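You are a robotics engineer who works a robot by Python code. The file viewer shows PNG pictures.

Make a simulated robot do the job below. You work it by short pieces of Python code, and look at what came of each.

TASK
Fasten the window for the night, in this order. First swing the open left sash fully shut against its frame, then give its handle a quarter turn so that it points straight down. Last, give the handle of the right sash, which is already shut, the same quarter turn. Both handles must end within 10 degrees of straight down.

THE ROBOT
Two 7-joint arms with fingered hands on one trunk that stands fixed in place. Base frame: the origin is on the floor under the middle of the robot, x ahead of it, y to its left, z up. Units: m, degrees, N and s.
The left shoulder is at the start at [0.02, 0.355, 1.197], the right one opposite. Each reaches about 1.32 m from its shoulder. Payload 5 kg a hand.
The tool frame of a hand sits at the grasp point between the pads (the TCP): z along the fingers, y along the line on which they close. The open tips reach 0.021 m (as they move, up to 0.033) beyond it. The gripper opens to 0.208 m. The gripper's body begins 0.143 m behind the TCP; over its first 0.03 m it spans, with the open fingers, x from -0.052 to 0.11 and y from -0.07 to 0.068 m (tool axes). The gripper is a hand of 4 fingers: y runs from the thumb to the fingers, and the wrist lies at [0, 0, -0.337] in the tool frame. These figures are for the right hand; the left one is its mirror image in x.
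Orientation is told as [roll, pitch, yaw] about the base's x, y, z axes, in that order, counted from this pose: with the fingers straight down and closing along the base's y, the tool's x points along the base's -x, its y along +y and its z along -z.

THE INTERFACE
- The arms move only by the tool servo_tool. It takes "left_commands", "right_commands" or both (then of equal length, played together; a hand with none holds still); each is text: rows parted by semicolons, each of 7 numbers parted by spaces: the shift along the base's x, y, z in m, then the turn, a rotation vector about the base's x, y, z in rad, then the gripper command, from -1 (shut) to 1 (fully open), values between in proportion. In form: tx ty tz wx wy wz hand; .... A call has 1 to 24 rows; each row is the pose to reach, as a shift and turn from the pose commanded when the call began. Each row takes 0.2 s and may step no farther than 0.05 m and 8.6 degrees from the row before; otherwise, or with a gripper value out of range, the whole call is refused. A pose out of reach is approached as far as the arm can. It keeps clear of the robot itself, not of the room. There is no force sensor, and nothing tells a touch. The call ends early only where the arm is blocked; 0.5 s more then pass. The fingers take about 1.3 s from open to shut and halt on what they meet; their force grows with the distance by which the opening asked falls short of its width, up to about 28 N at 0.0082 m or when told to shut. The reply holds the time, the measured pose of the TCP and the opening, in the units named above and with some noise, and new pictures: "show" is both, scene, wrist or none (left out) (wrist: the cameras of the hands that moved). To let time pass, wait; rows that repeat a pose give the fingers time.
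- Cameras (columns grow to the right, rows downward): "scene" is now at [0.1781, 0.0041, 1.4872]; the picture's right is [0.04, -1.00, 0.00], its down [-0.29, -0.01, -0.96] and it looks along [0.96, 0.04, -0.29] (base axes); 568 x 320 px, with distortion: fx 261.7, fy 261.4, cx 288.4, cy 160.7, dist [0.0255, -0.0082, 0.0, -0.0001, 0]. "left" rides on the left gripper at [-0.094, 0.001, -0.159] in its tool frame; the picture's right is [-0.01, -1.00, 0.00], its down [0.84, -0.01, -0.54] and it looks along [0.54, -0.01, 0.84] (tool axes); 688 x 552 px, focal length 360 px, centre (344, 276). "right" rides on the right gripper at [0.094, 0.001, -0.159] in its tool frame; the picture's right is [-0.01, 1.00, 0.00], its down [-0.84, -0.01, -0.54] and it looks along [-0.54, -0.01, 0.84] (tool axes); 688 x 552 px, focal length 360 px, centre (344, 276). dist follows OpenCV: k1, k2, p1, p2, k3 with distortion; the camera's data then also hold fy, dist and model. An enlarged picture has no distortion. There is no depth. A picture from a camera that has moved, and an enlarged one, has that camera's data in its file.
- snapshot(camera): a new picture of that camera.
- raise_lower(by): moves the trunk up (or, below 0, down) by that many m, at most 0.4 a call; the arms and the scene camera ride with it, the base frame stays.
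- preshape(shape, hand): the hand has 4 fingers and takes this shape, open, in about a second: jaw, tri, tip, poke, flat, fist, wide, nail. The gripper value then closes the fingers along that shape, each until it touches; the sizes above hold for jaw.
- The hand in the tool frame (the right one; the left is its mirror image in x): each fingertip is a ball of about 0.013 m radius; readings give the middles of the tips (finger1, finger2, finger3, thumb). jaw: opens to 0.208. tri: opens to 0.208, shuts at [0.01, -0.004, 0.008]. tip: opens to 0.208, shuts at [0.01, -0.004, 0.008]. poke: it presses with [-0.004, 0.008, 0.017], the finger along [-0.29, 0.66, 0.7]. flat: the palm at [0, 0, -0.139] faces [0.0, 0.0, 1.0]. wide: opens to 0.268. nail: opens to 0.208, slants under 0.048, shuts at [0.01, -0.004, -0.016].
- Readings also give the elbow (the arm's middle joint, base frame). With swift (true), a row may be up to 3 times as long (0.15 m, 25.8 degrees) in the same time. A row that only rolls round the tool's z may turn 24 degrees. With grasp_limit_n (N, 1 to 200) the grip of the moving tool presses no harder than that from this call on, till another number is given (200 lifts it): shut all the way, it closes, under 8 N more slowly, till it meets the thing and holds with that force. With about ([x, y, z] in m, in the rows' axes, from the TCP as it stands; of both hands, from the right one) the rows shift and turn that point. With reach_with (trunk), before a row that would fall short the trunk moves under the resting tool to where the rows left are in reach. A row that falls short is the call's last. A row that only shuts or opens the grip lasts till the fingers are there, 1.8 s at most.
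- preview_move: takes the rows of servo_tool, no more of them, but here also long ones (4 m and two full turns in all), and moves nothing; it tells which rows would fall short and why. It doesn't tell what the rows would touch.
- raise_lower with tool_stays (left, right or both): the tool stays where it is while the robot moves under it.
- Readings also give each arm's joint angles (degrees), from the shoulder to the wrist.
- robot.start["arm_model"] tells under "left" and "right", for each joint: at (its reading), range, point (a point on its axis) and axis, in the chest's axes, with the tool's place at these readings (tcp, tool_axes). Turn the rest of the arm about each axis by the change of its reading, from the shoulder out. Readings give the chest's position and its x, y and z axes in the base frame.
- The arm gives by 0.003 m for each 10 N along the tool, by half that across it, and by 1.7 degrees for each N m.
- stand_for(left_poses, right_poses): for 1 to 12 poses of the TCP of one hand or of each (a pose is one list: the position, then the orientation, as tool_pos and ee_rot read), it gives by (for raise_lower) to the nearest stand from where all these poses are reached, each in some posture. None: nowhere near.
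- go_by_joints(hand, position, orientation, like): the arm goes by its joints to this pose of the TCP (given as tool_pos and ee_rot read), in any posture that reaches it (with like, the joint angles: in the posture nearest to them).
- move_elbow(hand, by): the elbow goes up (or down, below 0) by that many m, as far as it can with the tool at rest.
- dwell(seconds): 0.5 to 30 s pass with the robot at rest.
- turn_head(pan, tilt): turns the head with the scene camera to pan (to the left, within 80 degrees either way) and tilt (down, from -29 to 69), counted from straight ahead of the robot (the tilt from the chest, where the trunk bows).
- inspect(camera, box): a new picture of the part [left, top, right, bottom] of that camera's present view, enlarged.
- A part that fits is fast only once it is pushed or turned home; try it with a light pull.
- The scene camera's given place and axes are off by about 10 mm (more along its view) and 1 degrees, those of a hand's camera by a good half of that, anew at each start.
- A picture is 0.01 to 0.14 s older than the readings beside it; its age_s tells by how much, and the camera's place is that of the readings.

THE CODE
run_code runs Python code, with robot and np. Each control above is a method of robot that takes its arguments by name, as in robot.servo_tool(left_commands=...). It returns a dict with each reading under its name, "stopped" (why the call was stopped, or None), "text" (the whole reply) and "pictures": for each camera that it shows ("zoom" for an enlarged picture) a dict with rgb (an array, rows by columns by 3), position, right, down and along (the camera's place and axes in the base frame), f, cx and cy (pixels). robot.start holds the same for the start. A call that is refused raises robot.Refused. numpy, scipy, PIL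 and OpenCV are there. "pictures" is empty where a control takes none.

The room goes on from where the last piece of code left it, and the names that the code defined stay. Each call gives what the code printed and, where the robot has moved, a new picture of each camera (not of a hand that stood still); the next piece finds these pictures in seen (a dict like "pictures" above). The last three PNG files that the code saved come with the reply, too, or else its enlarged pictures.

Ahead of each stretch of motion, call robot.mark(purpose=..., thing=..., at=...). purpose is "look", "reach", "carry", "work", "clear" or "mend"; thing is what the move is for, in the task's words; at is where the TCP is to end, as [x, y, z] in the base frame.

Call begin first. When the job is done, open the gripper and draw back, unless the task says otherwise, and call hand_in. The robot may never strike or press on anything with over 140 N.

Request:
begin()

```text
The code runs in /workdir/runs/start0.
time_s: 0.0
left_tool_pos: [0.4283, 0.187, 1.535]
left_ee_rot: [-0.1, 0.0, 0.0]
left_gripper_width: 0.2078
left_shape: jaw
left_fingertips: [[-0.0291, 0.117, 0.0076], [0.0289, 0.1171, 0.0081], [0.0289, -0.1166, 0.0081], [-0.0295, -0.1173, 0.008]]
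left_joint angles: [159.6, 23.9, -107.4, 78.3, -29.5, 115.2, -31.3]
left_elbow: [0.1949, 0.5304, 1.6449]
right_tool_pos: [0.5159, -0.2444, 1.535]
right_ee_rot: [0.0, -0.1, 0.0]
right_gripper_width: 0.2078
right_shape: jaw
right_fingertips: [[0.0287, 0.1167, 0.0086], [-0.0293, 0.1163, 0.0095], [-0.0291, -0.1162, 0.0092], [0.0288, -0.1174, 0.0077]]
right_joint angles: [159.6, 22.2, -119.3, 70.0, -31.9, 115.2, 134.1]
right_elbow: [0.2074, -0.5198, 1.6445]
trunk travel left (down, up): [-0.575, 0.046]
chest position: [0.0002, 0.0006, 1.1974]
chest axes: [[1.0, 0.0, -0.0008], [0.0, 1.0, 0.0], [0.0008, 0.0, 1.0]]
head pan, tilt: [2.2, 16.7]
at 0 s; pictures: scene, right, left
```

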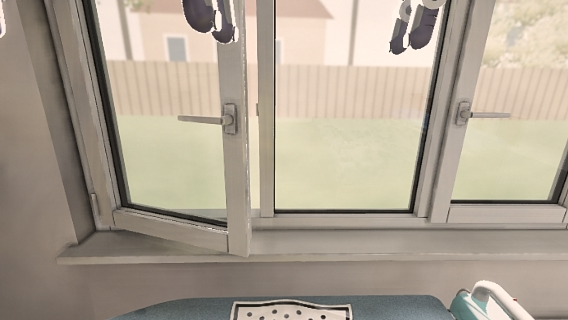

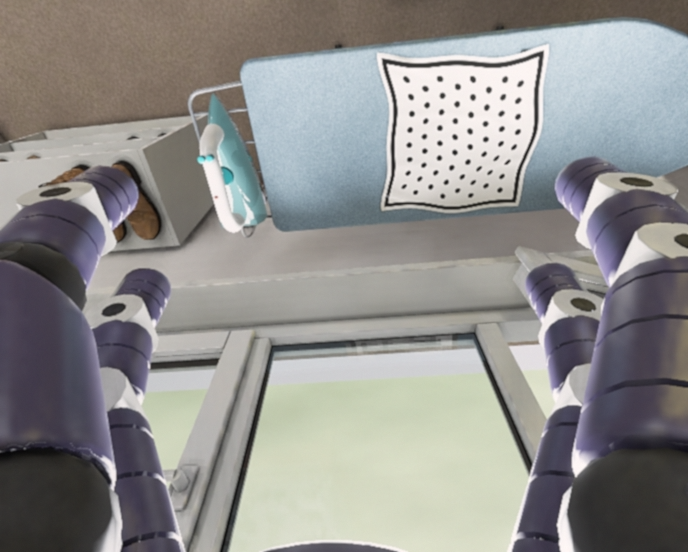

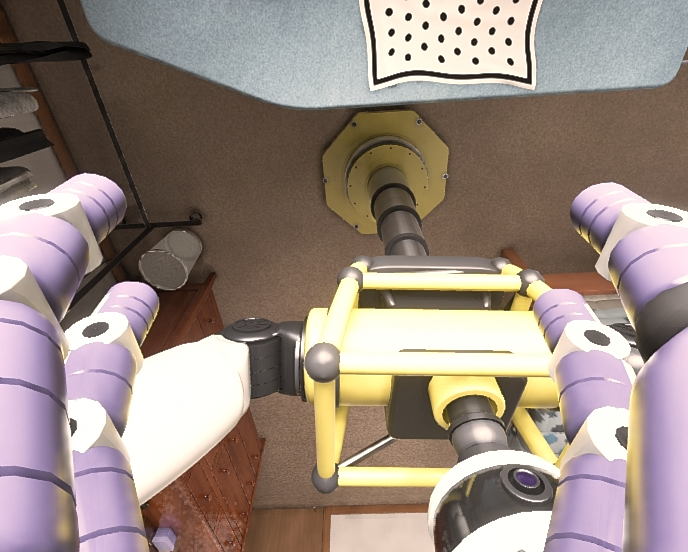

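```python
import json
from PIL import Image
print({k:(v if k not in('pictures','text') else None) for k,v in robot.start.items()})
for k,p in robot.start['pictures'].items():
    print(k,{a:b for a,b in p.items() if a!='rgb'})
r=robot.snapshot(camera='scene')
Image.fromarray(r['pictures']['scene']['rgb']).resize((1704,960),Image.LANCZOS).save('s0.png')
z1=robot.inspect(camera='scene',box=[160,80,280,150])
z2=robot.inspect(camera='scene',box=[430,80,550,150])
for z,n in((z1,'z1'),(z2,'z2')):
    p=z['pictures']['zoom']; print({a:b for a,b in p.items() if a!='rgb'},p['rgb'].shape)
    Image.fromarray(p['rgb']).save(n+'.png')
```

```text
{'stopped': None, 'text': None, 'time_s': 0.0, 'left_tool_pos': [0.4283, 0.187, 1.535], 'left_ee_rot': [-0.1, 0.0, 0.0], 'left_gripper_width': 0.2078, 'left_shape': 'jaw', 'left_fingertips': [[-0.0291, 0.117, 0.0076], [0.0289, 0.1171, 0.0081], [0.0289, -0.1166, 0.0081], [-0.0295, -0.1173, 0.008]], 'left_joint angles': [159.6, 23.9, -107.4, 78.3, -29.5, 115.2, -31.3], 'left_elbow': [0.1949, 0.5304, 1.6449], 'right_tool_pos': [0.5159, -0.2444, 1.535], 'right_ee_rot': [0.0, -0.1, 0.0], 'right_gripper_width': 0.2078, 'right_shape': 'jaw', 'right_fingertips': [[0.0287, 0.1167, 0.0086], [-0.0293, 0.1163, 0.0095], [-0.0291, -0.1162, 0.0092], [0.0288, -0.1174, 0.0077]], 'right_joint angles': [159.6, 22.2, -119.3, 70.0, -31.9, 115.2, 134.1], 'right_elbow': [0.2074, -0.5198, 1.6445], 'trunk travel left (down, up)': [-0.575, 0.046], 'chest position': [0.0002, 0.0006, 1.1974], 'chest axes': [[1.0, 0.0, -0.0008], [0.0, 1.0, 0.0], [0.0008, 0.0, 1.0]], 'head pan, tilt': [2.2, 16.7], 'pictures': None, 'arm_model': {'left': {'at': [159.6, 23.86, -107.38, 78.31, -29.5, 115.16, -31.34], 'range': [[-66.0, 170.0], [-23.0, 147.0], [-147.0, 147.0], [2.0, 144.0],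 [-164.0, 164.0], [-115.0, 115.0], [-172.0, 172.0]], 'point': [[0.02, 0.2686, 0.0], [0.02, 0.3553, 0.0], [0.0688, 0.4172, 0.131], [0.1979, 0.5291, 0.4464], [0.2772, 0.434, 0.5398], [0.4277, 0.1869, 0.6761], [0.4277, 0.1868, 0.6211]], 'axis': [[0.0, -1.0, 0.0], [-0.9373, 0.0, 0.3486], [-0.3188, -0.4046, -0.8571], [0.8524, 0.2731, -0.4459], [-0.4705, 0.7726, -0.4262], [0.8542, 0.5199, -0.0005], [-0.0002, 0.0012, 1.0]], 'slides': [False, False, False, False, False, False, False], 'tcp': [0.4277, 0.1865, 0.339], 'tool_axes': [[-1.0, 0.0002, -0.0002], [0.0002, 1.0, -0.0012], [0.0002, -0.0012, -1.0]]}, 'right': {'at': [159.58, 22.16, -119.3, 70.02, -31.87, 115.16, 134.13], 'range': [[-66.0, 170.0], [-23.0, 147.0], [-147.0, 147.0], [2.0, 144.0], [-164.0, 164.0], [-115.0, 115.0], [-172.0, 172.0]], 'point': [[0.02, -0.2686, 0.0], [0.02, -0.3553, 0.0], [0.0694, -0.413, 0.1327], [0.206, -0.5175, 0.4474], [0.3077, -0.4461, 0.5401], [0.5154, -0.2445, 0.6763], [0.5154, -0.2445, 0.6213]], 'axis': [[0.0, -1.0, 0.0], [0.9372, 0.0, -0.3489], [0.3231, -0.3772, 0.8679], [-0.7529, 0.4532, 0.4772], [0.6493, 0.6302, 0.4258], [-0.6963, 0.7177, -0.0005], [0.0009, 0.0001, -1.0]], 'slides': [False, False, False, False, False, False, False], 'tcp': [0.5157, -0.2445, 0.3391], 'tool_axes': [[-1.0, -0.0001, -0.0009], [-0.0001, 1.0, 0.0001], [0.0009, 0.0001, -1.0]]}}}
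scene {'position': array([0.1781, 0.0041, 1.4872]), 'right': array([ 0.0384, -0.9993,  0.    ]), 'down': array([-0.2869, -0.011 , -0.9579]), 'along': array([ 0.9572,  0.0368, -0.2871]), 'f': 261.7, 'cx': 288.4, 'cy': 160.7, 'fy': 261.4, 'dist': array([ 0.0255, -0.0082,  0.    , -0.0001,  0.    ]), 'model': 'radial', 'age_s': 0.077}
right {'position': array([ 0.4224, -0.2428,  1.6959]), 'right': array([ 0.0155,  0.9999, -0.    ]), 'down': array([ 0.8426, -0.0131,  0.5384]), 'along': array([ 0.5384, -0.0084, -0.8427]), 'f': 360.3, 'cx': 344.0, 'cy': 276.0, 'age_s': 0.069}
left {'position': array([0.5241, 0.1886, 1.6956]), 'right': array([ 0.0155, -0.9999,  0.0022]), 'down': array([-0.8426, -0.0119,  0.5383]), 'along': array([-0.5383, -0.0102, -0.8427]), 'f': 360.3, 'cx': 344.0, 'cy': 276.0, 'age_s': 0.077}
{'position': array([0.1781, 0.0041, 1.4872]), 'right': array([ 0.0384, -0.9993,  0.    ]), 'down': array([-0.2869, -0.011 , -0.9579]), 'along': array([ 0.9572,  0.0368, -0.2871]), 'f': 1193.1, 'cx': 594.1, 'cy': 367.4, 'age_s': 0.077} (319, 568, 3)
{'position': array([0.1781, 0.0041, 1.4872]), 'right': array([ 0.0384, -0.9993,  0.    ]), 'down': array([-0.2869, -0.011 , -0.9579]), 'along': array([ 0.9572,  0.0368, -0.2871]), 'f': 1200.0, 'cx': -627.8, 'cy': 367.3, 'age_s': 0.077} (319, 568, 3)
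at 0 s; pictures: s0.png, z1.png, z2.png
```

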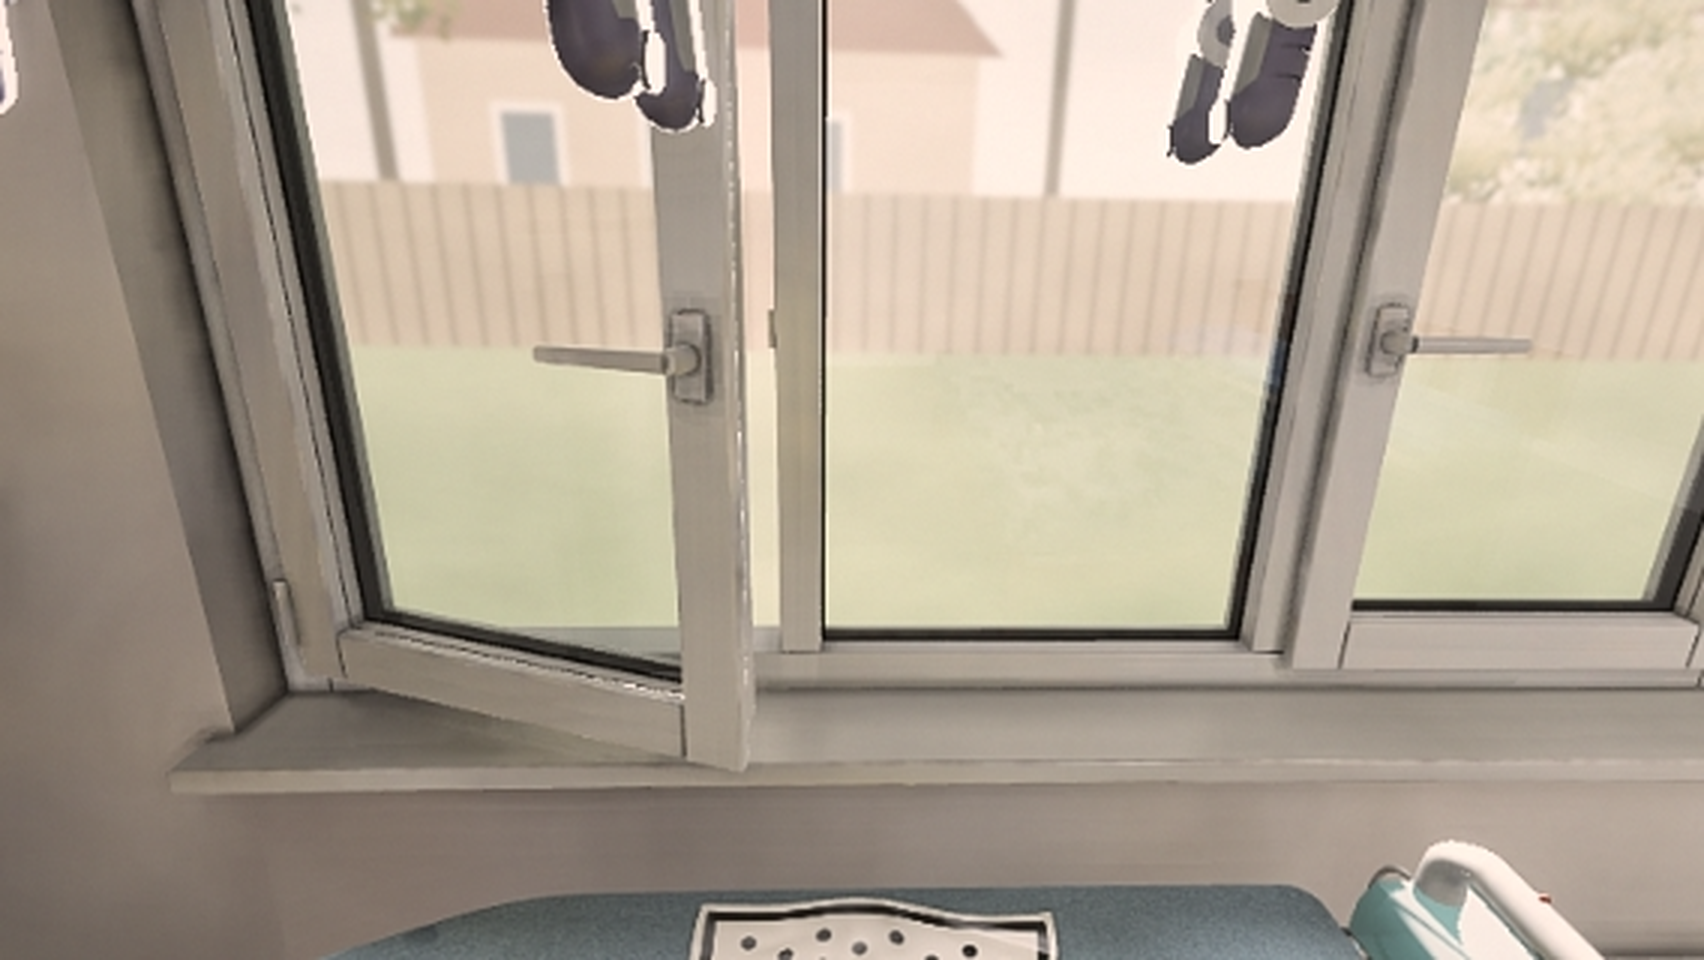

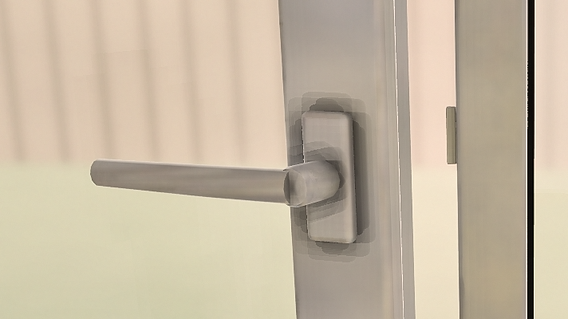

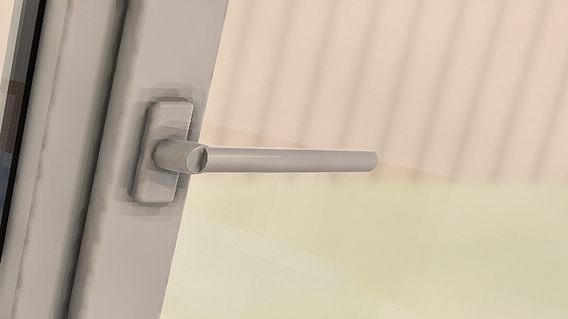

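```python
def zoom(cam,box,name):
    z=robot.inspect(camera=cam,box=box)['pictures']['zoom']
    Image.fromarray(z['rgb']).save(name+'.png')
    print(name,z['rgb'].shape,z['f'],z['cx'],z['cy'])
    return z
Z={}
Z['z1']=z1['pictures']['zoom'];Z['z2']=z2['pictures']['zoom']
Z['a']=zoom('right',[130,410,290,538],'a')
Z['b']=zoom('right',[160,270,320,398],'b')
Z['c']=zoom('right',[440,220,620,364],'c')
```

```text
a (552, 688, 3) 1549.3 920.2 -575.4
b (552, 688, 3) 1549.3 791.2 26.6
c (552, 688, 3) 1377.2 -366.9 214.8
at 0 s; pictures: a.png, b.png, c.png
```

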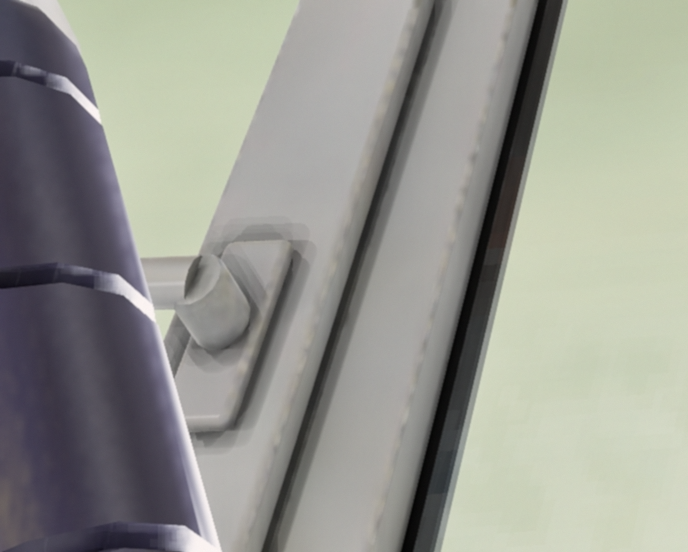

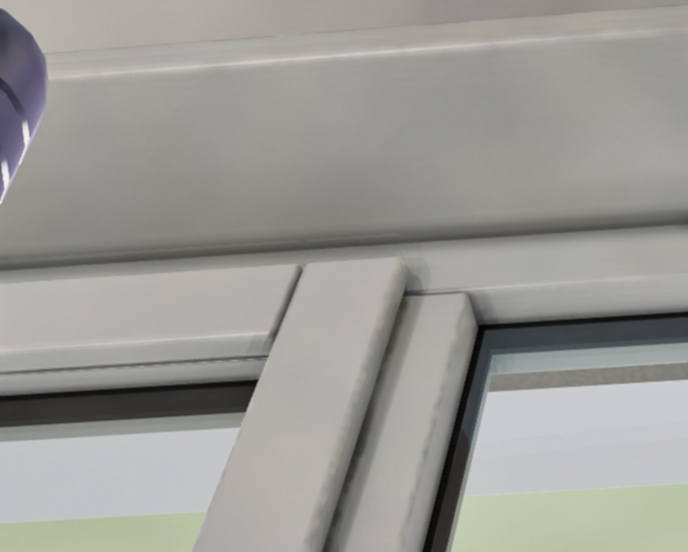

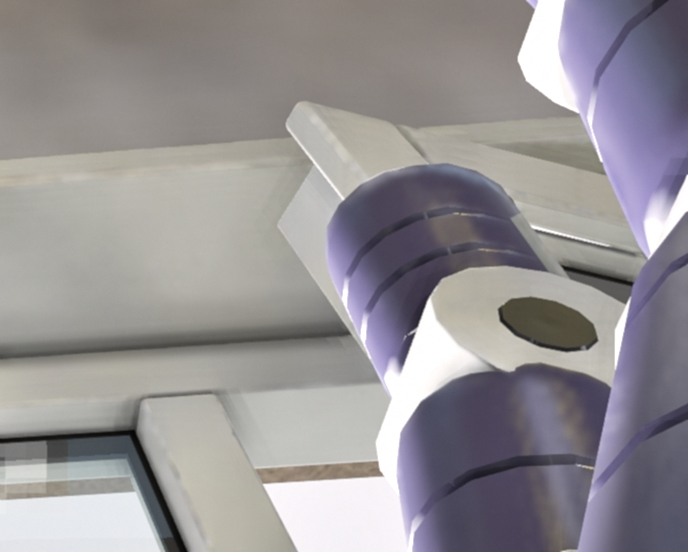

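```python
Z['d']=zoom('scene',[380,180,490,242],'d')
Z['e']=zoom('scene',[200,195,320,263],'e')
Z['f']=zoom('scene',[50,180,170,268],'f')
```

```text
d (319, 568, 3) 1350.4 -465.2 -98.6
e (319, 568, 3) 1231.1 417.0 -160.9
f (319, 568, 3) 954.5 926.0 -69.4
at 0 s; pictures: d.png, e.png, f.png
```

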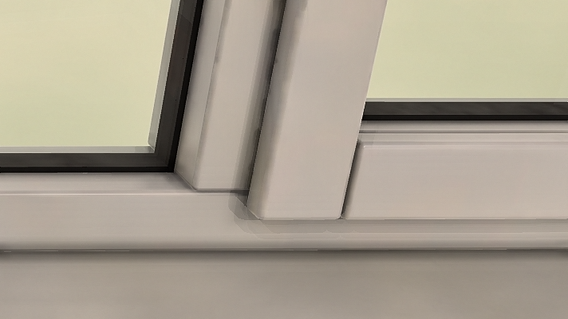

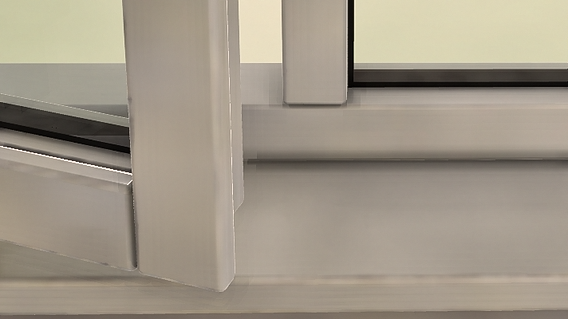

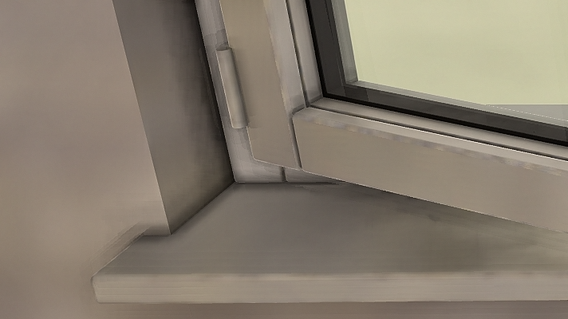

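```python
def ray(p,u,v):
    d=p['along']+p['right']*(u-p['cx'])/p['f']+p['down']*(v-p['cy'])/p['f']
    return np.array(p['position']),d/np.linalg.norm(d)
def tri(*rays):
    A=np.zeros((3,3));b=np.zeros(3)
    for o,d in rays:
        M=np.eye(3)-np.outer(d,d);A+=M;b+=M@o
    x=np.linalg.solve(A,b)
    return x,[round(float(np.linalg.norm(np.cross(x-o,d))),4) for o,d in rays]
def proj(p,X):
    d=np.array(X)-p['position'];z=d@p['along']
    return np.array([p['cx']+p['f']*(d@p['right'])/z,p['cy']+p['f']*(d@p['down'])/z])
np.set_printoptions(precision=4,suppress=True)
M={
'R hub end':(('z2',197,159),('a',203,279)),
'R plate top left':(('z2',153,102),('a',226,428)),
'R plate bottom left':(('z2',134,199),('a',290,241)),
'R plate bottom right':(('z2',172,202),('a',226,242)),
'R sash BL':(('d',258,219),('b',400,259)),
'R sash stile BR':(('d',341,218),('b',303,265)),
'R mullion BL':(('d',196,190),('b',466,294)),
'mid pane BR':(('d',174,171),('b',478,325)),
'mid pane BL':(('e',349,87),('c',135,431)),
'L mull BR':(('e',345,104),('c',143,398)),
'L mull BL':(('e',285,104),('c',216,394)),
'L sash BR':(('e',222,291),('c',302,102)),
'L sash stile BL':(('e',137,270),('c',396,125)),
}
P={}
for k,(a,b) in M.items():
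    x,e=tri(ray(Z[a[0]],*a[1:]),ray(Z[b[0]],*b[1:]));P[k]=x;print(k,x,e)
```

```text
R hub end [ 0.9835 -0.5069  1.3913] [0.0052, 0.0052]
R plate top left [ 1.0217 -0.4954  1.4243] [0.006, 0.006]
R plate bottom left [ 1.0172 -0.4929  1.3593] [0.0068, 0.0068]
R plate bottom right [ 1.0203 -0.5201  1.3572] [0.0062, 0.0062]
R sash BL [ 1.0306 -0.4753  1.0025] [0.0092, 0.0092]
R sash stile BR [ 1.0333 -0.533   1.0034] [0.0089, 0.0089]
R mullion BL [ 1.046  -0.4366  1.016 ] [0.0085, 0.0085]
mid pane BR [ 1.0696 -0.4315  1.0178] [0.0093, 0.0093]
mid pane BL [1.0282 0.0812 1.0253] [0.0104, 0.0104]
L mull BR [1.0003 0.0814 1.0258] [0.0107, 0.0107]
L mull BL [0.9963 0.1262 1.0271] [0.0104, 0.0104]
L sash BR [0.7944 0.1359 1.0143] [0.0101, 0.0101]
L sash stile BL [0.8075 0.1903 1.0181] [0.0097, 0.0097]
at 0 s; pictures: none, as the robot has not moved
```

```python
Z['g']=zoom('scene',[170,0,265,53.5],'g')
Z['h']=zoom('scene',[365,5,460,58.5],'h')
Z['i']=zoom('scene',[165,90,260,143.5],'i')
from scipy.spatial.transform import Rotation as Rot
R0=np.array([[-1,0,0],[0,1,0],[0,0,-1.]])
def Rof(e): return Rot.from_euler('xyz',e,degrees=True).as_matrix()@R0
def eof(R): return Rot.from_matrix(R@R0.T).as_euler('xyz',degrees=True)
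S=robot.start
for h,zz in(('left','g'),('right','h')):
    R=Rof(S[h+'_ee_rot'])
    for t in S[h+'_fingertips']:
        X=np.array(S[h+'_tool_pos'])+R@np.array(t)
        dd=(X-Z[zz]['position'])@Z[zz]['along']
        print(h,X,proj(Z[zz],X),0.013*Z[zz]['f']/dd, proj(S['pictures'][h],X))
```

```text
g (319, 568, 3) 1574.0 706.5 959.1
h (319, 568, 3) 1569.3 -452.3 925.6
i (319, 568, 3) 1560.0 734.2 421.0
left [0.4574 0.304  1.5272] [-997.5517  241.1439] 76.66570822540966 [105.8028 202.9298]
left [0.3994 0.3041 1.5267] [-1460.9191   180.5876] 96.73394738909789 [140.2605 298.1018]
left [0.3994 0.0704 1.5271] [258.372  164.0442] 100.89177124341086 [542.5428 303.0277]
left [0.4578 0.0697 1.5272] [373.0278 233.1999] 79.10861054005836 [580.7702 208.764 ]
right [ 0.4872 -0.1277  1.5263] [352.9924 225.9807] 72.91380645532881 [580.5731 198.1965]
right [ 0.5452 -0.1281  1.5256] [231.5143 267.9617] 60.802309675007564 [545.2715 293.7235]
right [ 0.545  -0.3606  1.5259] [1366.0166  261.3616] 62.44643277607011 [145.4596 298.7942]
right [ 0.4871 -0.3618  1.5272] [1735.1936  212.9032] 75.3289114878469 [105.1299 205.7171]
at 0 s; pictures: g.png, h.png, i.png
```

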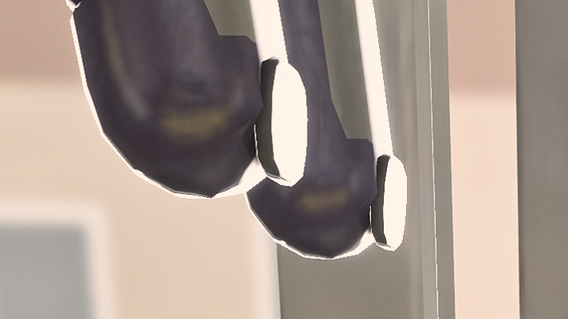

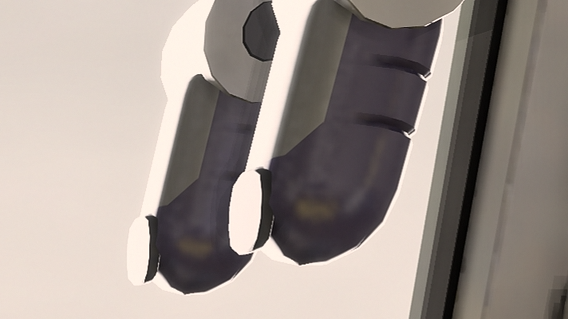

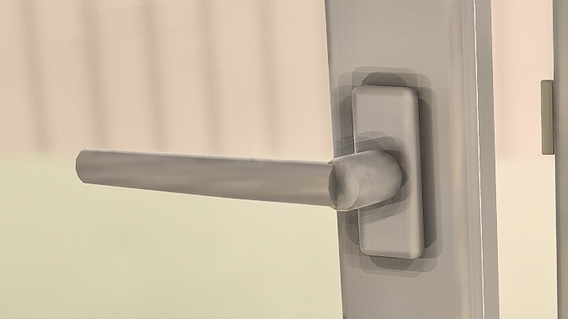

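```python
Z['full']=zoom('scene',[0,0,568,320],'full')
Z['j']=zoom('scene',[230,0,325,53.5],'j')
Z['k']=zoom('scene',[415,0,510,53.5],'k')
Z['l']=zoom('scene',[473,185,568,238.5],'l')
```

```text
full (319, 568, 3) 262.8 285.6 160.2
j (319, 568, 3) 1572.6 349.0 959.6
k (319, 568, 3) 1567.0 -743.8 951.5
l (319, 568, 3) 1574.0 -1090.8 -143.8
at 0 s; pictures: j.png, k.png, l.png
```

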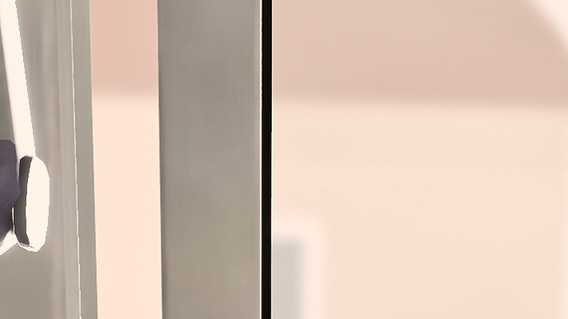

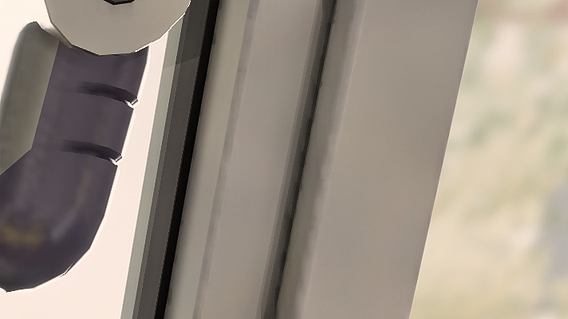

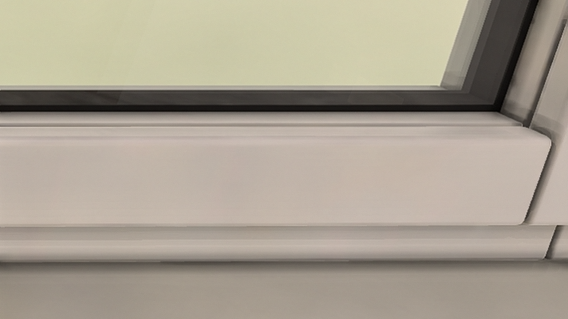

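```python
Z['m']=zoom('scene',[65,183,160,236.5],'m')
Z['n']=zoom('scene',[435,88,530,141.5],'n')
Z['o']=zoom('scene',[20,0,115,53.5],'o')
```

```text
m (319, 568, 3) 1564.6 1323.1 -131.5
n (319, 568, 3) 1569.3 -865.3 432.5
o (319, 568, 3) 1571.7 1587.4 951.5
at 0 s; pictures: m.png, n.png, o.png
```

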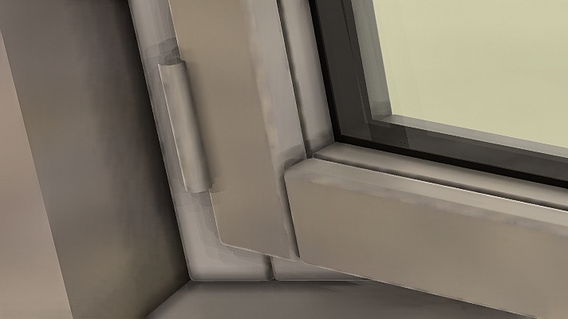

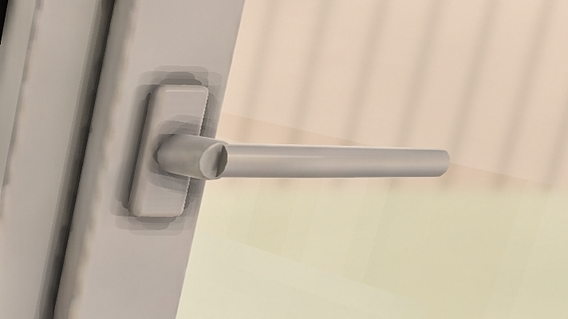

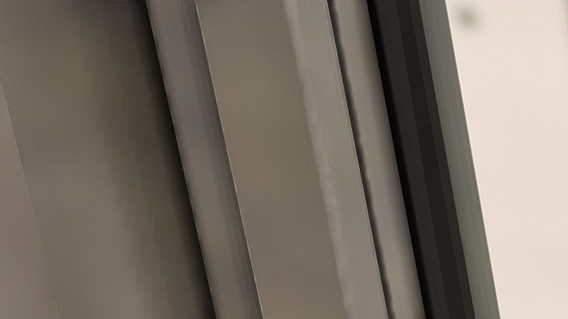

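```python
from scipy.optimize import least_squares
camof={k:'scene' for k in 'z1 z2 d e f g h i j k l m n o full'.split()}
camof.update({k:'right' for k in 'abc'})
CAMR={}  # per picture: rotation of the mount (tool or head) in base
for k in camof: CAMR[k]=np.eye(3) if camof[k]=='scene' else Rof(S['right_ee_rot'])
def corr(k,q):
    p=dict(Z[k]);c=camof[k];Rm=CAMR[k]
    t=Rm@np.array([q[c+'_t%d'%i] for i in range(3)]);w=Rm@np.array([q[c+'_w%d'%i] for i in range(3)])
    R=Rot.from_rotvec(w).as_matrix()
    p['position']=np.array(p['position'])+t
    for a in('right','down','along'):p[a]=R@np.array(p[a])
    return p
def Rz(a): return Rot.from_rotvec([0,0,a]).as_matrix()
def W(q,d,s,z): return np.array([q['Ox'],q['Oy'],0])+Rz(q['psi'])@np.array([d,s,z])
def RS(q,d,u,z): return W(q,d,-q['a']-u,z)      # right sash: u from the free edge
def LS(q,d,u,z,th='th'):
    th=q[th] if isinstance(th,str) else th
    H=np.array([q['hx'],q['a']+q['Ws']+q['hy'],0])
    v=H+Rz(-th)@(np.array([d,q['a']+u,z])-H)
    return W(q,*v)
init=dict(Ox=1.0,Oy=-0.17,psi=0.08,a=0.29,w=0.06,Ws=0.45,zb=1.01,zh=1.39,hs=0.03,hd=0.055,ld=0.046,L=0.125,th=0.5,hx=-0.0,hy=0.005,
 df=0.02,m1=0.255,m2=0.30,zf=1.02,dg=0.04,g1=0.255,zg=1.02,pw=0.015,ph=0.034,pd=0.01,zk=1.06,zr=1.07,zs=0.98)
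prior={'hx':(-0.002,0.006),'hy':(0.005,0.005)}
for c,st,sw in(('scene',0.007,0.012),('right',0.004,0.006),('left',0.004,0.006)):
    for i in range(3):
        init[c+'_t%d'%i]=0;init[c+'_w%d'%i]=0
        prior[c+'_t%d'%i]=(0,st);prior[c+'_w%d'%i]=(0,sw)
prior['scene_t0']=(0,0.012)
OBS=[] # (picture, fn(q)->X, (u,v), sigma)
LIN=[] # (picture, fn(q)->(X1,X2), (u,v), sigma)
def ob(k,f,u,v,s=2.0): OBS.append((k,f,np.array([u,v],float),s))
def ln(k,f,u,v,s=1.5): LIN.append((k,f,np.array([u,v],float),s))
f=lambda q:RS(q,-q['hd'],q['hs'],q['zh']); ob('n',f,214,161);ob('a',f,203,279,3)
f=lambda q:RS(q,-q['ld'],q['hs']+q['L'],q['zh']); ob('n',f,445,163,3)
f=lambda q:LS(q,-q['hd'],q['hs'],q['zh']); ob('i',f,344,183)
f=lambda q:LS(q,-q['ld'],q['hs']+q['L'],q['zh']); ob('i',f,82,166,3)
for sg,pl,pr,pa in(((-1,1),(416,88),(157,85),(226,428)),((1,1),(354,86),(209,86),None),((-1,-1),(421,257),(135,215),(290,241)),((1,-1),(361,254),(183,215),(226,242))):
    ob('i',lambda q,sg=sg:LS(q,-q['pd'],q['hs']+sg[0]*q['pw'],q['zh']+sg[1]*q['ph']),*pl,3)
    f=lambda q,sg=sg:RS(q,-q['pd'],q['hs']+sg[0]*q['pw'],q['zh']+sg[1]*q['ph'])
    ob('n',f,*pr,3)
    if pa: ob('a',f,*pa,3)
f=lambda q:RS(q,0,0,q['zb']); ob('d',f,256,219,3);ob('b',f,402,258,3)
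f=lambda q:RS(q,0,q['w'],q['zb']); ob('d',f,341,219);ob('b',f,303,264)
f=lambda q:RS(q,0,q['Ws']-q['w'],q['zb']); ob('l',f,525,224)
f=lambda q:LS(q,0,0,q['zb']); ob('e',f,224,292,3);ob('c',f,299,101,3)
f=lambda q:LS(q,0,q['w'],q['zb']); ob('e',f,137,270);ob('c',f,396,125)
f=lambda q:LS(q,0,q['Ws']-q['w'],q['zb']); ob('m',f,300,261)
f=lambda q:LS(q,0,q['Ws'],q['zb']); ob('m',f,221,244,3)
f=lambda q:W(q,q['df'],-q['m1'],q['zf']); ob('d',f,194,190,3);ob('b',f,468,293,3)
f=lambda q:W(q,q['df'],q['m1'],q['zf']); ob('e',f,346,104);ob('c',f,141,398,3)
f=lambda q:W(q,q['df'],q['m2'],q['zf']); ob('e',f,284,104);ob('c',f,216,394,3)
f=lambda q:W(q,q['dg'],-q['g1'],q['zg']); ob('d',f,174,171);ob('b',f,478,325)
f=lambda q:W(q,q['dg'],q['g1'],q['zg']); ob('e',f,349,87,3);ob('c',f,135,431)
f=lambda q:W(q,q['hx'],q['a']+q['Ws']+q['hy'],q['zk']); ob('m',f,199,190,3)
f=lambda q:(W(q,q['hx'],q['a']+q['Ws']+q['hy'],1.0),W(q,q['hx'],q['a']+q['Ws']+q['hy'],1.5)); ln('m',f,171,64,3)
f=lambda q:(LS(q,0,q['Ws'],1.0),LS(q,0,q['Ws'],1.5)); ln('o',f,194,0,2);ln('o',f,262,318,2)
f=lambda q:(W(q,q['df'],q['m2'],1.0),W(q,q['df'],q['m2'],1.5)); ln('j',f,157,0,2);ln('j',f,162,318,2)
f=lambda q:(W(q,q['dg'],-q['g1'],1.0),W(q,q['dg'],-q['g1'],1.5)); ln('k',f,219,0,2);ln('k',f,165,318,2);ln('a',f,539,0,2);ln('a',f,405,551,2)
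f=lambda q:(RS(q,0,q['w'],1.0),RS(q,0,q['w'],1.5)); ln('k',f,478,0,2);ln('k',f,411,318,2);ln('n',f,245,0,2);ln('n',f,176,318,2);ln('a',f,301,0,2)
f=lambda q:(LS(q,0,q['w'],1.0),LS(q,0,q['w'],1.5)); ln('i',f,324,0,2);ln('i',f,343,318,2);ln('g',f,281,318,2)
f=lambda q:(W(q,q['df'],-1,q['zs']),W(q,q['df'],1,q['zs'])); ln('m',f,191,280,2);ln('e',f,400,160,2);ln('d',f,300,251,2);ln('l',f,545,259,2);ln('b',f,0,270,3);ln('b',f,687,224,3);ln('c',f,0,358,3);ln('c',f,340,336,3)
# finger pads seen by the scene camera
for h,k,idx,uv in(('left','g',2,(283,122)),('left','g',3,(389,202)),('right','h',0,(244,212)),('right','h',1,(140,250))):
    t=np.array(S[h+'_fingertips'][idx]);t[0]=np.sign(t[0])*0.029;t[2]=0.008;t[1]=np.sign(t[1])*(0.117-0.013)
    X=np.array(S[h+'_tool_pos'])+Rof(S[h+'_ee_rot'])@t
    ob(k,lambda q,X=X:X,*uv,8)
def resid(x,names,detail=False):
    q=dict(zip(names,x));r=[];C={k:corr(k,q) for k in camof}
    for k,f,uv,s in OBS:
        e=proj(C[k],f(q))-uv;r+=list(e/s)
        if detail and np.abs(e/s).max()>1.5:print('pt',k,uv,e)
    for k,f,uv,s in LIN:
        A,B=f(q);p=C[k];n=np.cross(A-p['position'],B-p['position'])
        d=p['along']+p['right']*(uv[0]-p['cx'])/p['f']+p['down']*(uv[1]-p['cy'])/p['f']
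        e=p['f']*(n@d)/np.hypot(n@p['right'],n@p['down']);r.append(e/s)
        if detail and abs(e/s)>1.5:print('ln',k,uv,e)
    for k,(m,s) in prior.items():r.append((q[k]-m)/s)
    return np.array(r)
def fit():
    global Q,COV,NAMES
    names=list(init);sol=least_squares(resid,[init[n] for n in names],args=(names,),x_scale=0.01,loss='soft_l1',f_scale=2)
    COV=np.linalg.pinv(sol.jac.T@sol.jac);sd=np.sqrt(np.diag(COV));NAMES=names
    Q=dict(zip(names,sol.x));init.update(Q)
    print('cost',sol.cost,len(sol.fun));resid(sol.x,names,True)
    print(', '.join('%s %.4f(%.4f)'%(n,v,s) for n,v,s in zip(names,sol.x,sd)))
def est(f):
    x=np.array([Q[n] for n in NAMES]);y=f(Q)
    J=np.array([(f(dict(zip(NAMES,x+1e-5*e)))-y)/1e-5 for e in np.eye(len(x))]).T
    return y,np.sqrt(np.diag(J@COV@J.T))
def report():
    print('L hub open',*est(lambda q:LS(q,-q['ld'],q['hs'],q['zh'])))
    print('L hub shut',*est(lambda q:LS(q,-q['ld'],q['hs'],q['zh'],0.)))
    print('R hub',*est(lambda q:RS(q,-q['ld'],q['hs'],q['zh'])))
    print('hinge',*est(lambda q:W(q,q['hx'],q['a']+q['Ws']+q['hy'],0)))
    print('psi,th',np.degrees([Q['psi'],Q['th']]))
fit();report()
```

```text
cost 58.28502708939601 129
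pt a [203. 279.] [-5.4301  2.8891]
pt g [283. 122.] [ 0.0272 21.748 ]
pt g [389. 202.] [-23.2123  -1.1115]
pt h [140. 250.] [ 23.9722 -10.488 ]
ln a [301.   0.] -3.8359136785709884
Ox 0.9745(0.0183), Oy -0.1947(0.0047), psi 0.0692(0.0058), a 0.3096(0.0066), w 0.0623(0.0017), Ws 0.5658(0.0121), zb 0.9745(0.0110), zh 1.3799(0.0025), hs 0.0301(0.0023), hd 0.0458(0.0040), ld 0.0478(0.0079), L 0.1233(0.0063), th 0.3435(0.0028), hx -0.0005(0.0026), hy 0.0071(0.0036), df 0.0208(0.0026), m1 0.2713(0.0058), m2 0.3214(0.0067), zf 0.9858(0.0109), dg 0.0470(0.0031), g1 0.2694(0.0056), zg 0.9875(0.0107), pw 0.0138(0.0005), ph 0.0351(0.0008), pd 0.0116(0.0038), zk 1.0090(0.0105), zr 2.3630(0.0000), zs 0.9352(0.0119), scene_t0 -0.0709(0.0038), scene_w0 -0.0179(0.0006), scene_t1 -0.0037(0.0024), scene_w1 0.0070(0.0016), scene_t2 -0.0121(0.0013), scene_w2 -0.0041(0.0058), right_t0 0.0535(0.0060), right_w0 0.0019(0.0025), right_t1 -0.0092(0.0048), right_w1 -0.0002(0.0047), right_t2 -0.0026(0.0037), right_w2 0.0031(0.0054), left_t0 0.0000(0.0040), left_w0 0.0000(0.0060), left_t1 0.0000(0.0040), left_w1 0.0000(0.0060), left_t2 0.0000(0.0040), left_w2 0.0000(0.0060)
L hub open [0.7204 0.1759 1.3799] [0.0141 0.0044 0.0025]
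L hub shut [0.9033 0.1408 1.3799] [0.0173 0.0044 0.0025]
R hub [ 0.9503 -0.5369  1.3799] [0.0187 0.0106 0.0025]
hinge [0.913  0.6857 0.    ] [0.0172 0.0154 0.    ]
psi,th [ 3.9644 19.679 ]
at 0 s; pictures: none, as the robot has not moved
```

```python
OBS=OBS[:-4]
init.update(ny=0.012,nz=0.003,rb=0.013);prior.update(ny=(0.012,0.002),nz=(0.003,0.003),rb=(0.0128,0.0005))
for n in init:
    if n[:5] in('scene','right'):init[n]=0
def tipX(st,h,idx,off=(0,0)):
    t=np.array(st[h+'_fingertips'][idx]);t[0]=np.sign(t[0])*0.029;t[2]=0.008+off[1];t[1]=np.sign(t[1])*(0.117+off[0])
    return np.array(st[h+'_tool_pos'])+Rof(st[h+'_ee_rot'])@t
for h,k,idx,uv in(('left','g',2,(290,122)),('left','g',3,(394,202)),('right','h',0,(243,212)),('right','h',1,(138,250))):
    ob(k,lambda q,h=h,idx=idx:tipX(S,h,idx,(q['ny'],q['nz'])),*uv,5)
SPH=[]
for h,k,idx,pts in(('left','g',2,[(135,172),(170,193),(210,199),(245,190)]),('left','g',3,[(270,236),(305,257),(335,261),(360,252)]),('right','h',0,[(380,238),(350,256),(320,264),(295,263)]),('right','h',1,[(225,280),(190,295),(165,290)])):
    for uv in pts: SPH.append((k,tipX(S,h,idx),uv,0.001))
_res0=resid
def resid(x,names,detail=False):
    r=list(_res0(x,names,detail));q=dict(zip(names,x))
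    for k,X,uv,s in SPH:
        o,d=ray(corr(k,q),*uv);e=np.linalg.norm(np.cross(X-o,d))-q['rb'];r.append(e/s)
        if detail and abs(e/s)>1.5:print('sph',k,uv,e)
    return np.array(r)
fit();report()
Z['p']=zoom('right',[530,140,645,232],'p')
Z['q']=zoom('right',[60,150,175,242],'q')
Z['r']=zoom('right',[95,255,210,347],'r')
```

```text
cost 14.566951243831046 147
ln a [301.   0.] -3.061263983309749
Ox 0.9987(0.0134), Oy -0.1874(0.0037), psi 0.0700(0.0051), a 0.2923(0.0050), w 0.0588(0.0014), Ws 0.5339(0.0090), zb 1.0098(0.0081), zh 1.3918(0.0018), hs 0.0297(0.0021), hd 0.0412(0.0035), ld 0.0431(0.0074), L 0.1166(0.0058), th 0.3449(0.0028), hx -0.0007(0.0025), hy 0.0063(0.0035), df 0.0201(0.0025), m1 0.2564(0.0044), m2 0.3036(0.0050), zf 1.0201(0.0081), dg 0.0456(0.0029), g1 0.2550(0.0043), zg 1.0211(0.0080), pw 0.0131(0.0005), ph 0.0332(0.0007), pd 0.0088(0.0034), zk 1.0425(0.0078), zr 2.1934(0.0000), zs 0.9723(0.0088), scene_t0 0.0021(0.0019), scene_w0 -0.0179(0.0006), scene_t1 -0.0071(0.0016), scene_w1 0.0068(0.0015), scene_t2 -0.0054(0.0008), scene_w2 -0.0041(0.0051), right_t0 -0.0025(0.0031), right_w0 0.0016(0.0025), right_t1 0.0001(0.0030), right_w1 -0.0022(0.0048), right_t2 0.0029(0.0028), right_w2 0.0012(0.0049), left_t0 0.0000(0.0040), left_w0 -0.0000(0.0060), left_t1 -0.0000(0.0040), left_w1 -0.0000(0.0060), left_t2 0.0000(0.0040), left_w2 -0.0000(0.0060), ny 0.0122(0.0007), nz 0.0040(0.0007), rb 0.0128(0.0005)
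L hub open [0.7604 0.1632 1.3918] [0.0111 0.0035 0.0018]
L hub shut [0.9332 0.1309 1.3918] [0.0133 0.0037 0.0018]
R hub [ 0.9782 -0.5116  1.3918] [0.0144 0.008  0.0018]
hinge [0.9398 0.643  0.    ] [0.0125 0.0115 0.    ]
psi,th [ 4.0089 19.7595]
p (552, 688, 3) 2155.6 -1112.8 814.4
q (552, 688, 3) 2155.6 1699.1 754.6
r (552, 688, 3) 2155.6 1489.7 126.4
at 0 s; pictures: p.png, q.png, r.png
```

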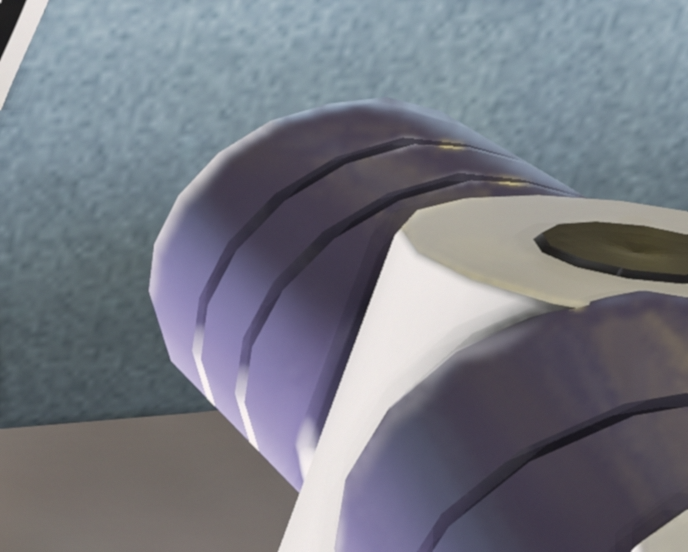

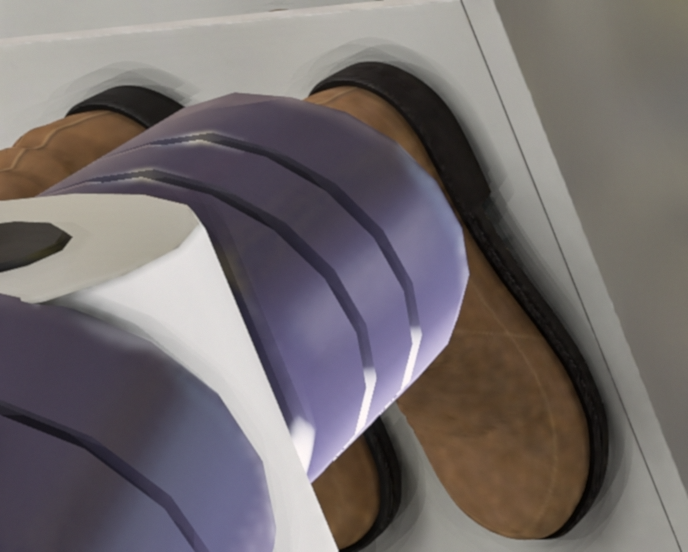

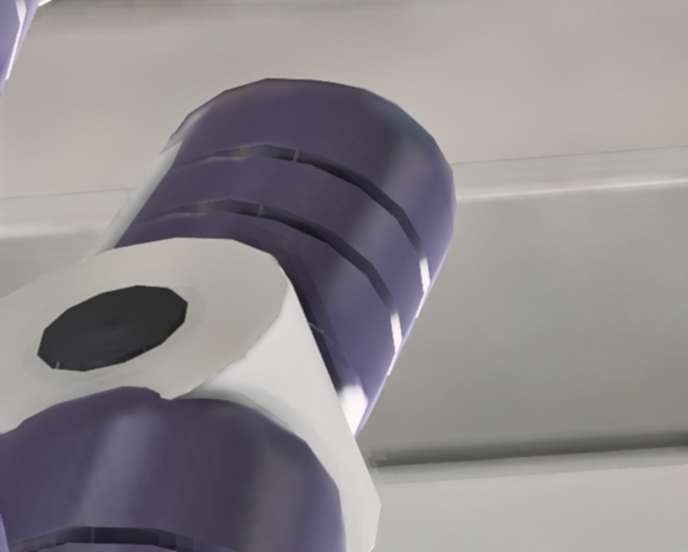

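```python
for k in 'pqr': camof[k]='right';CAMR[k]=Rof(S['right_ee_rot'])
for k,idx,pts in(('p',0,[(380,99),(330,103),(275,120),(220,152),(178,197),(155,243),(149,290)]),('q',3,[(240,93),(300,99),(350,115),(400,146),(440,185),(462,228),(468,272)]),('r',2,[(195,108),(230,89),(270,78),(320,80),(365,91),(405,115),(435,143),(452,175),(456,210)])):
    for uv in pts: SPH.append((k,tipX(S,'right',idx),uv,0.001))
fit();report()
Z['s']=zoom('left',[545,160,660,252],'s')
Z['t']=zoom('left',[40,150,155,242],'t')
Z['u']=zoom('left',[80,255,195,347],'u')
```

```text
code8:83: RuntimeWarning: invalid value encountered in sqrt
  COV=np.linalg.pinv(sol.jac.T@sol.jac);sd=np.sqrt(np.diag(COV));NAMES=names
cost 17.708278685488416 170
pt a [203. 279.] [-5.0226  3.104 ]
pt c [396. 125.] [-4.2296 -0.3472]
Ox 1.0113(0.0078), Oy -0.1904(0.0018), psi 0.0696(0.0030), a 0.2972(0.0031), w 0.0596(0.0011), Ws 0.5418(0.0057), zb 1.0024(0.0051), zh 1.3899(0.0013), hs 0.0314(0.0019), hd 0.0396(0.0031), ld 0.0419(0.0074), L 0.1186(0.0057), th 0.3445(0.0026), hx -0.0006(0.0025), hy 0.0065(0.0035), df 0.0203(0.0025), m1 0.2606(0.0028), m2 0.3084(0.0031), zf 1.0130(0.0052), dg 0.0465(0.0028), g1 0.2591(0.0027), zg 1.0139(0.0052), pw 0.0134(0.0005), ph 0.0339(0.0005), pd 0.0065(0.0030), zk 1.0356(0.0052), zr 2.2235(nan), zs 0.9644(0.0057), scene_t0 0.0018(0.0017), scene_w0 -0.0178(0.0005), scene_t1 -0.0069(0.0010), scene_w1 0.0063(0.0015), scene_t2 -0.0059(0.0007), scene_w2 -0.0046(0.0029), right_t0 -0.0052(0.0009), right_w0 0.0036(0.0022), right_t1 -0.0005(0.0007), right_w1 -0.0018(0.0044), right_t2 -0.0020(0.0010), right_w2 0.0044(0.0026), left_t0 0.0000(0.0040), left_w0 -0.0000(0.0060), left_t1 0.0000(0.0040), left_w1 0.0000(0.0060), left_t2 0.0000(0.0040), left_w2 -0.0000(0.0060), ny 0.0121(0.0006), nz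 0.0043(0.0007), rb 0.0131(0.0004)
L hub open [0.7718 0.1667 1.3899] [0.0082 0.0026 0.0013]
L hub shut [0.9467 0.1344 1.3899] [0.0092 0.0025 0.0013]
R hub [ 0.9923 -0.5212  1.3899] [0.0099 0.004  0.0013]
hinge [0.9519 0.653  0.    ] [0.0069 0.0075 0.    ]
psi,th [ 3.9855 19.7398]
s (552, 688, 3) 2155.6 -1202.5 694.8
t (552, 688, 3) 2155.6 1818.7 754.6
u (552, 688, 3) 2155.6 1579.4 126.4
at 0 s; pictures: s.png, t.png, u.png
```

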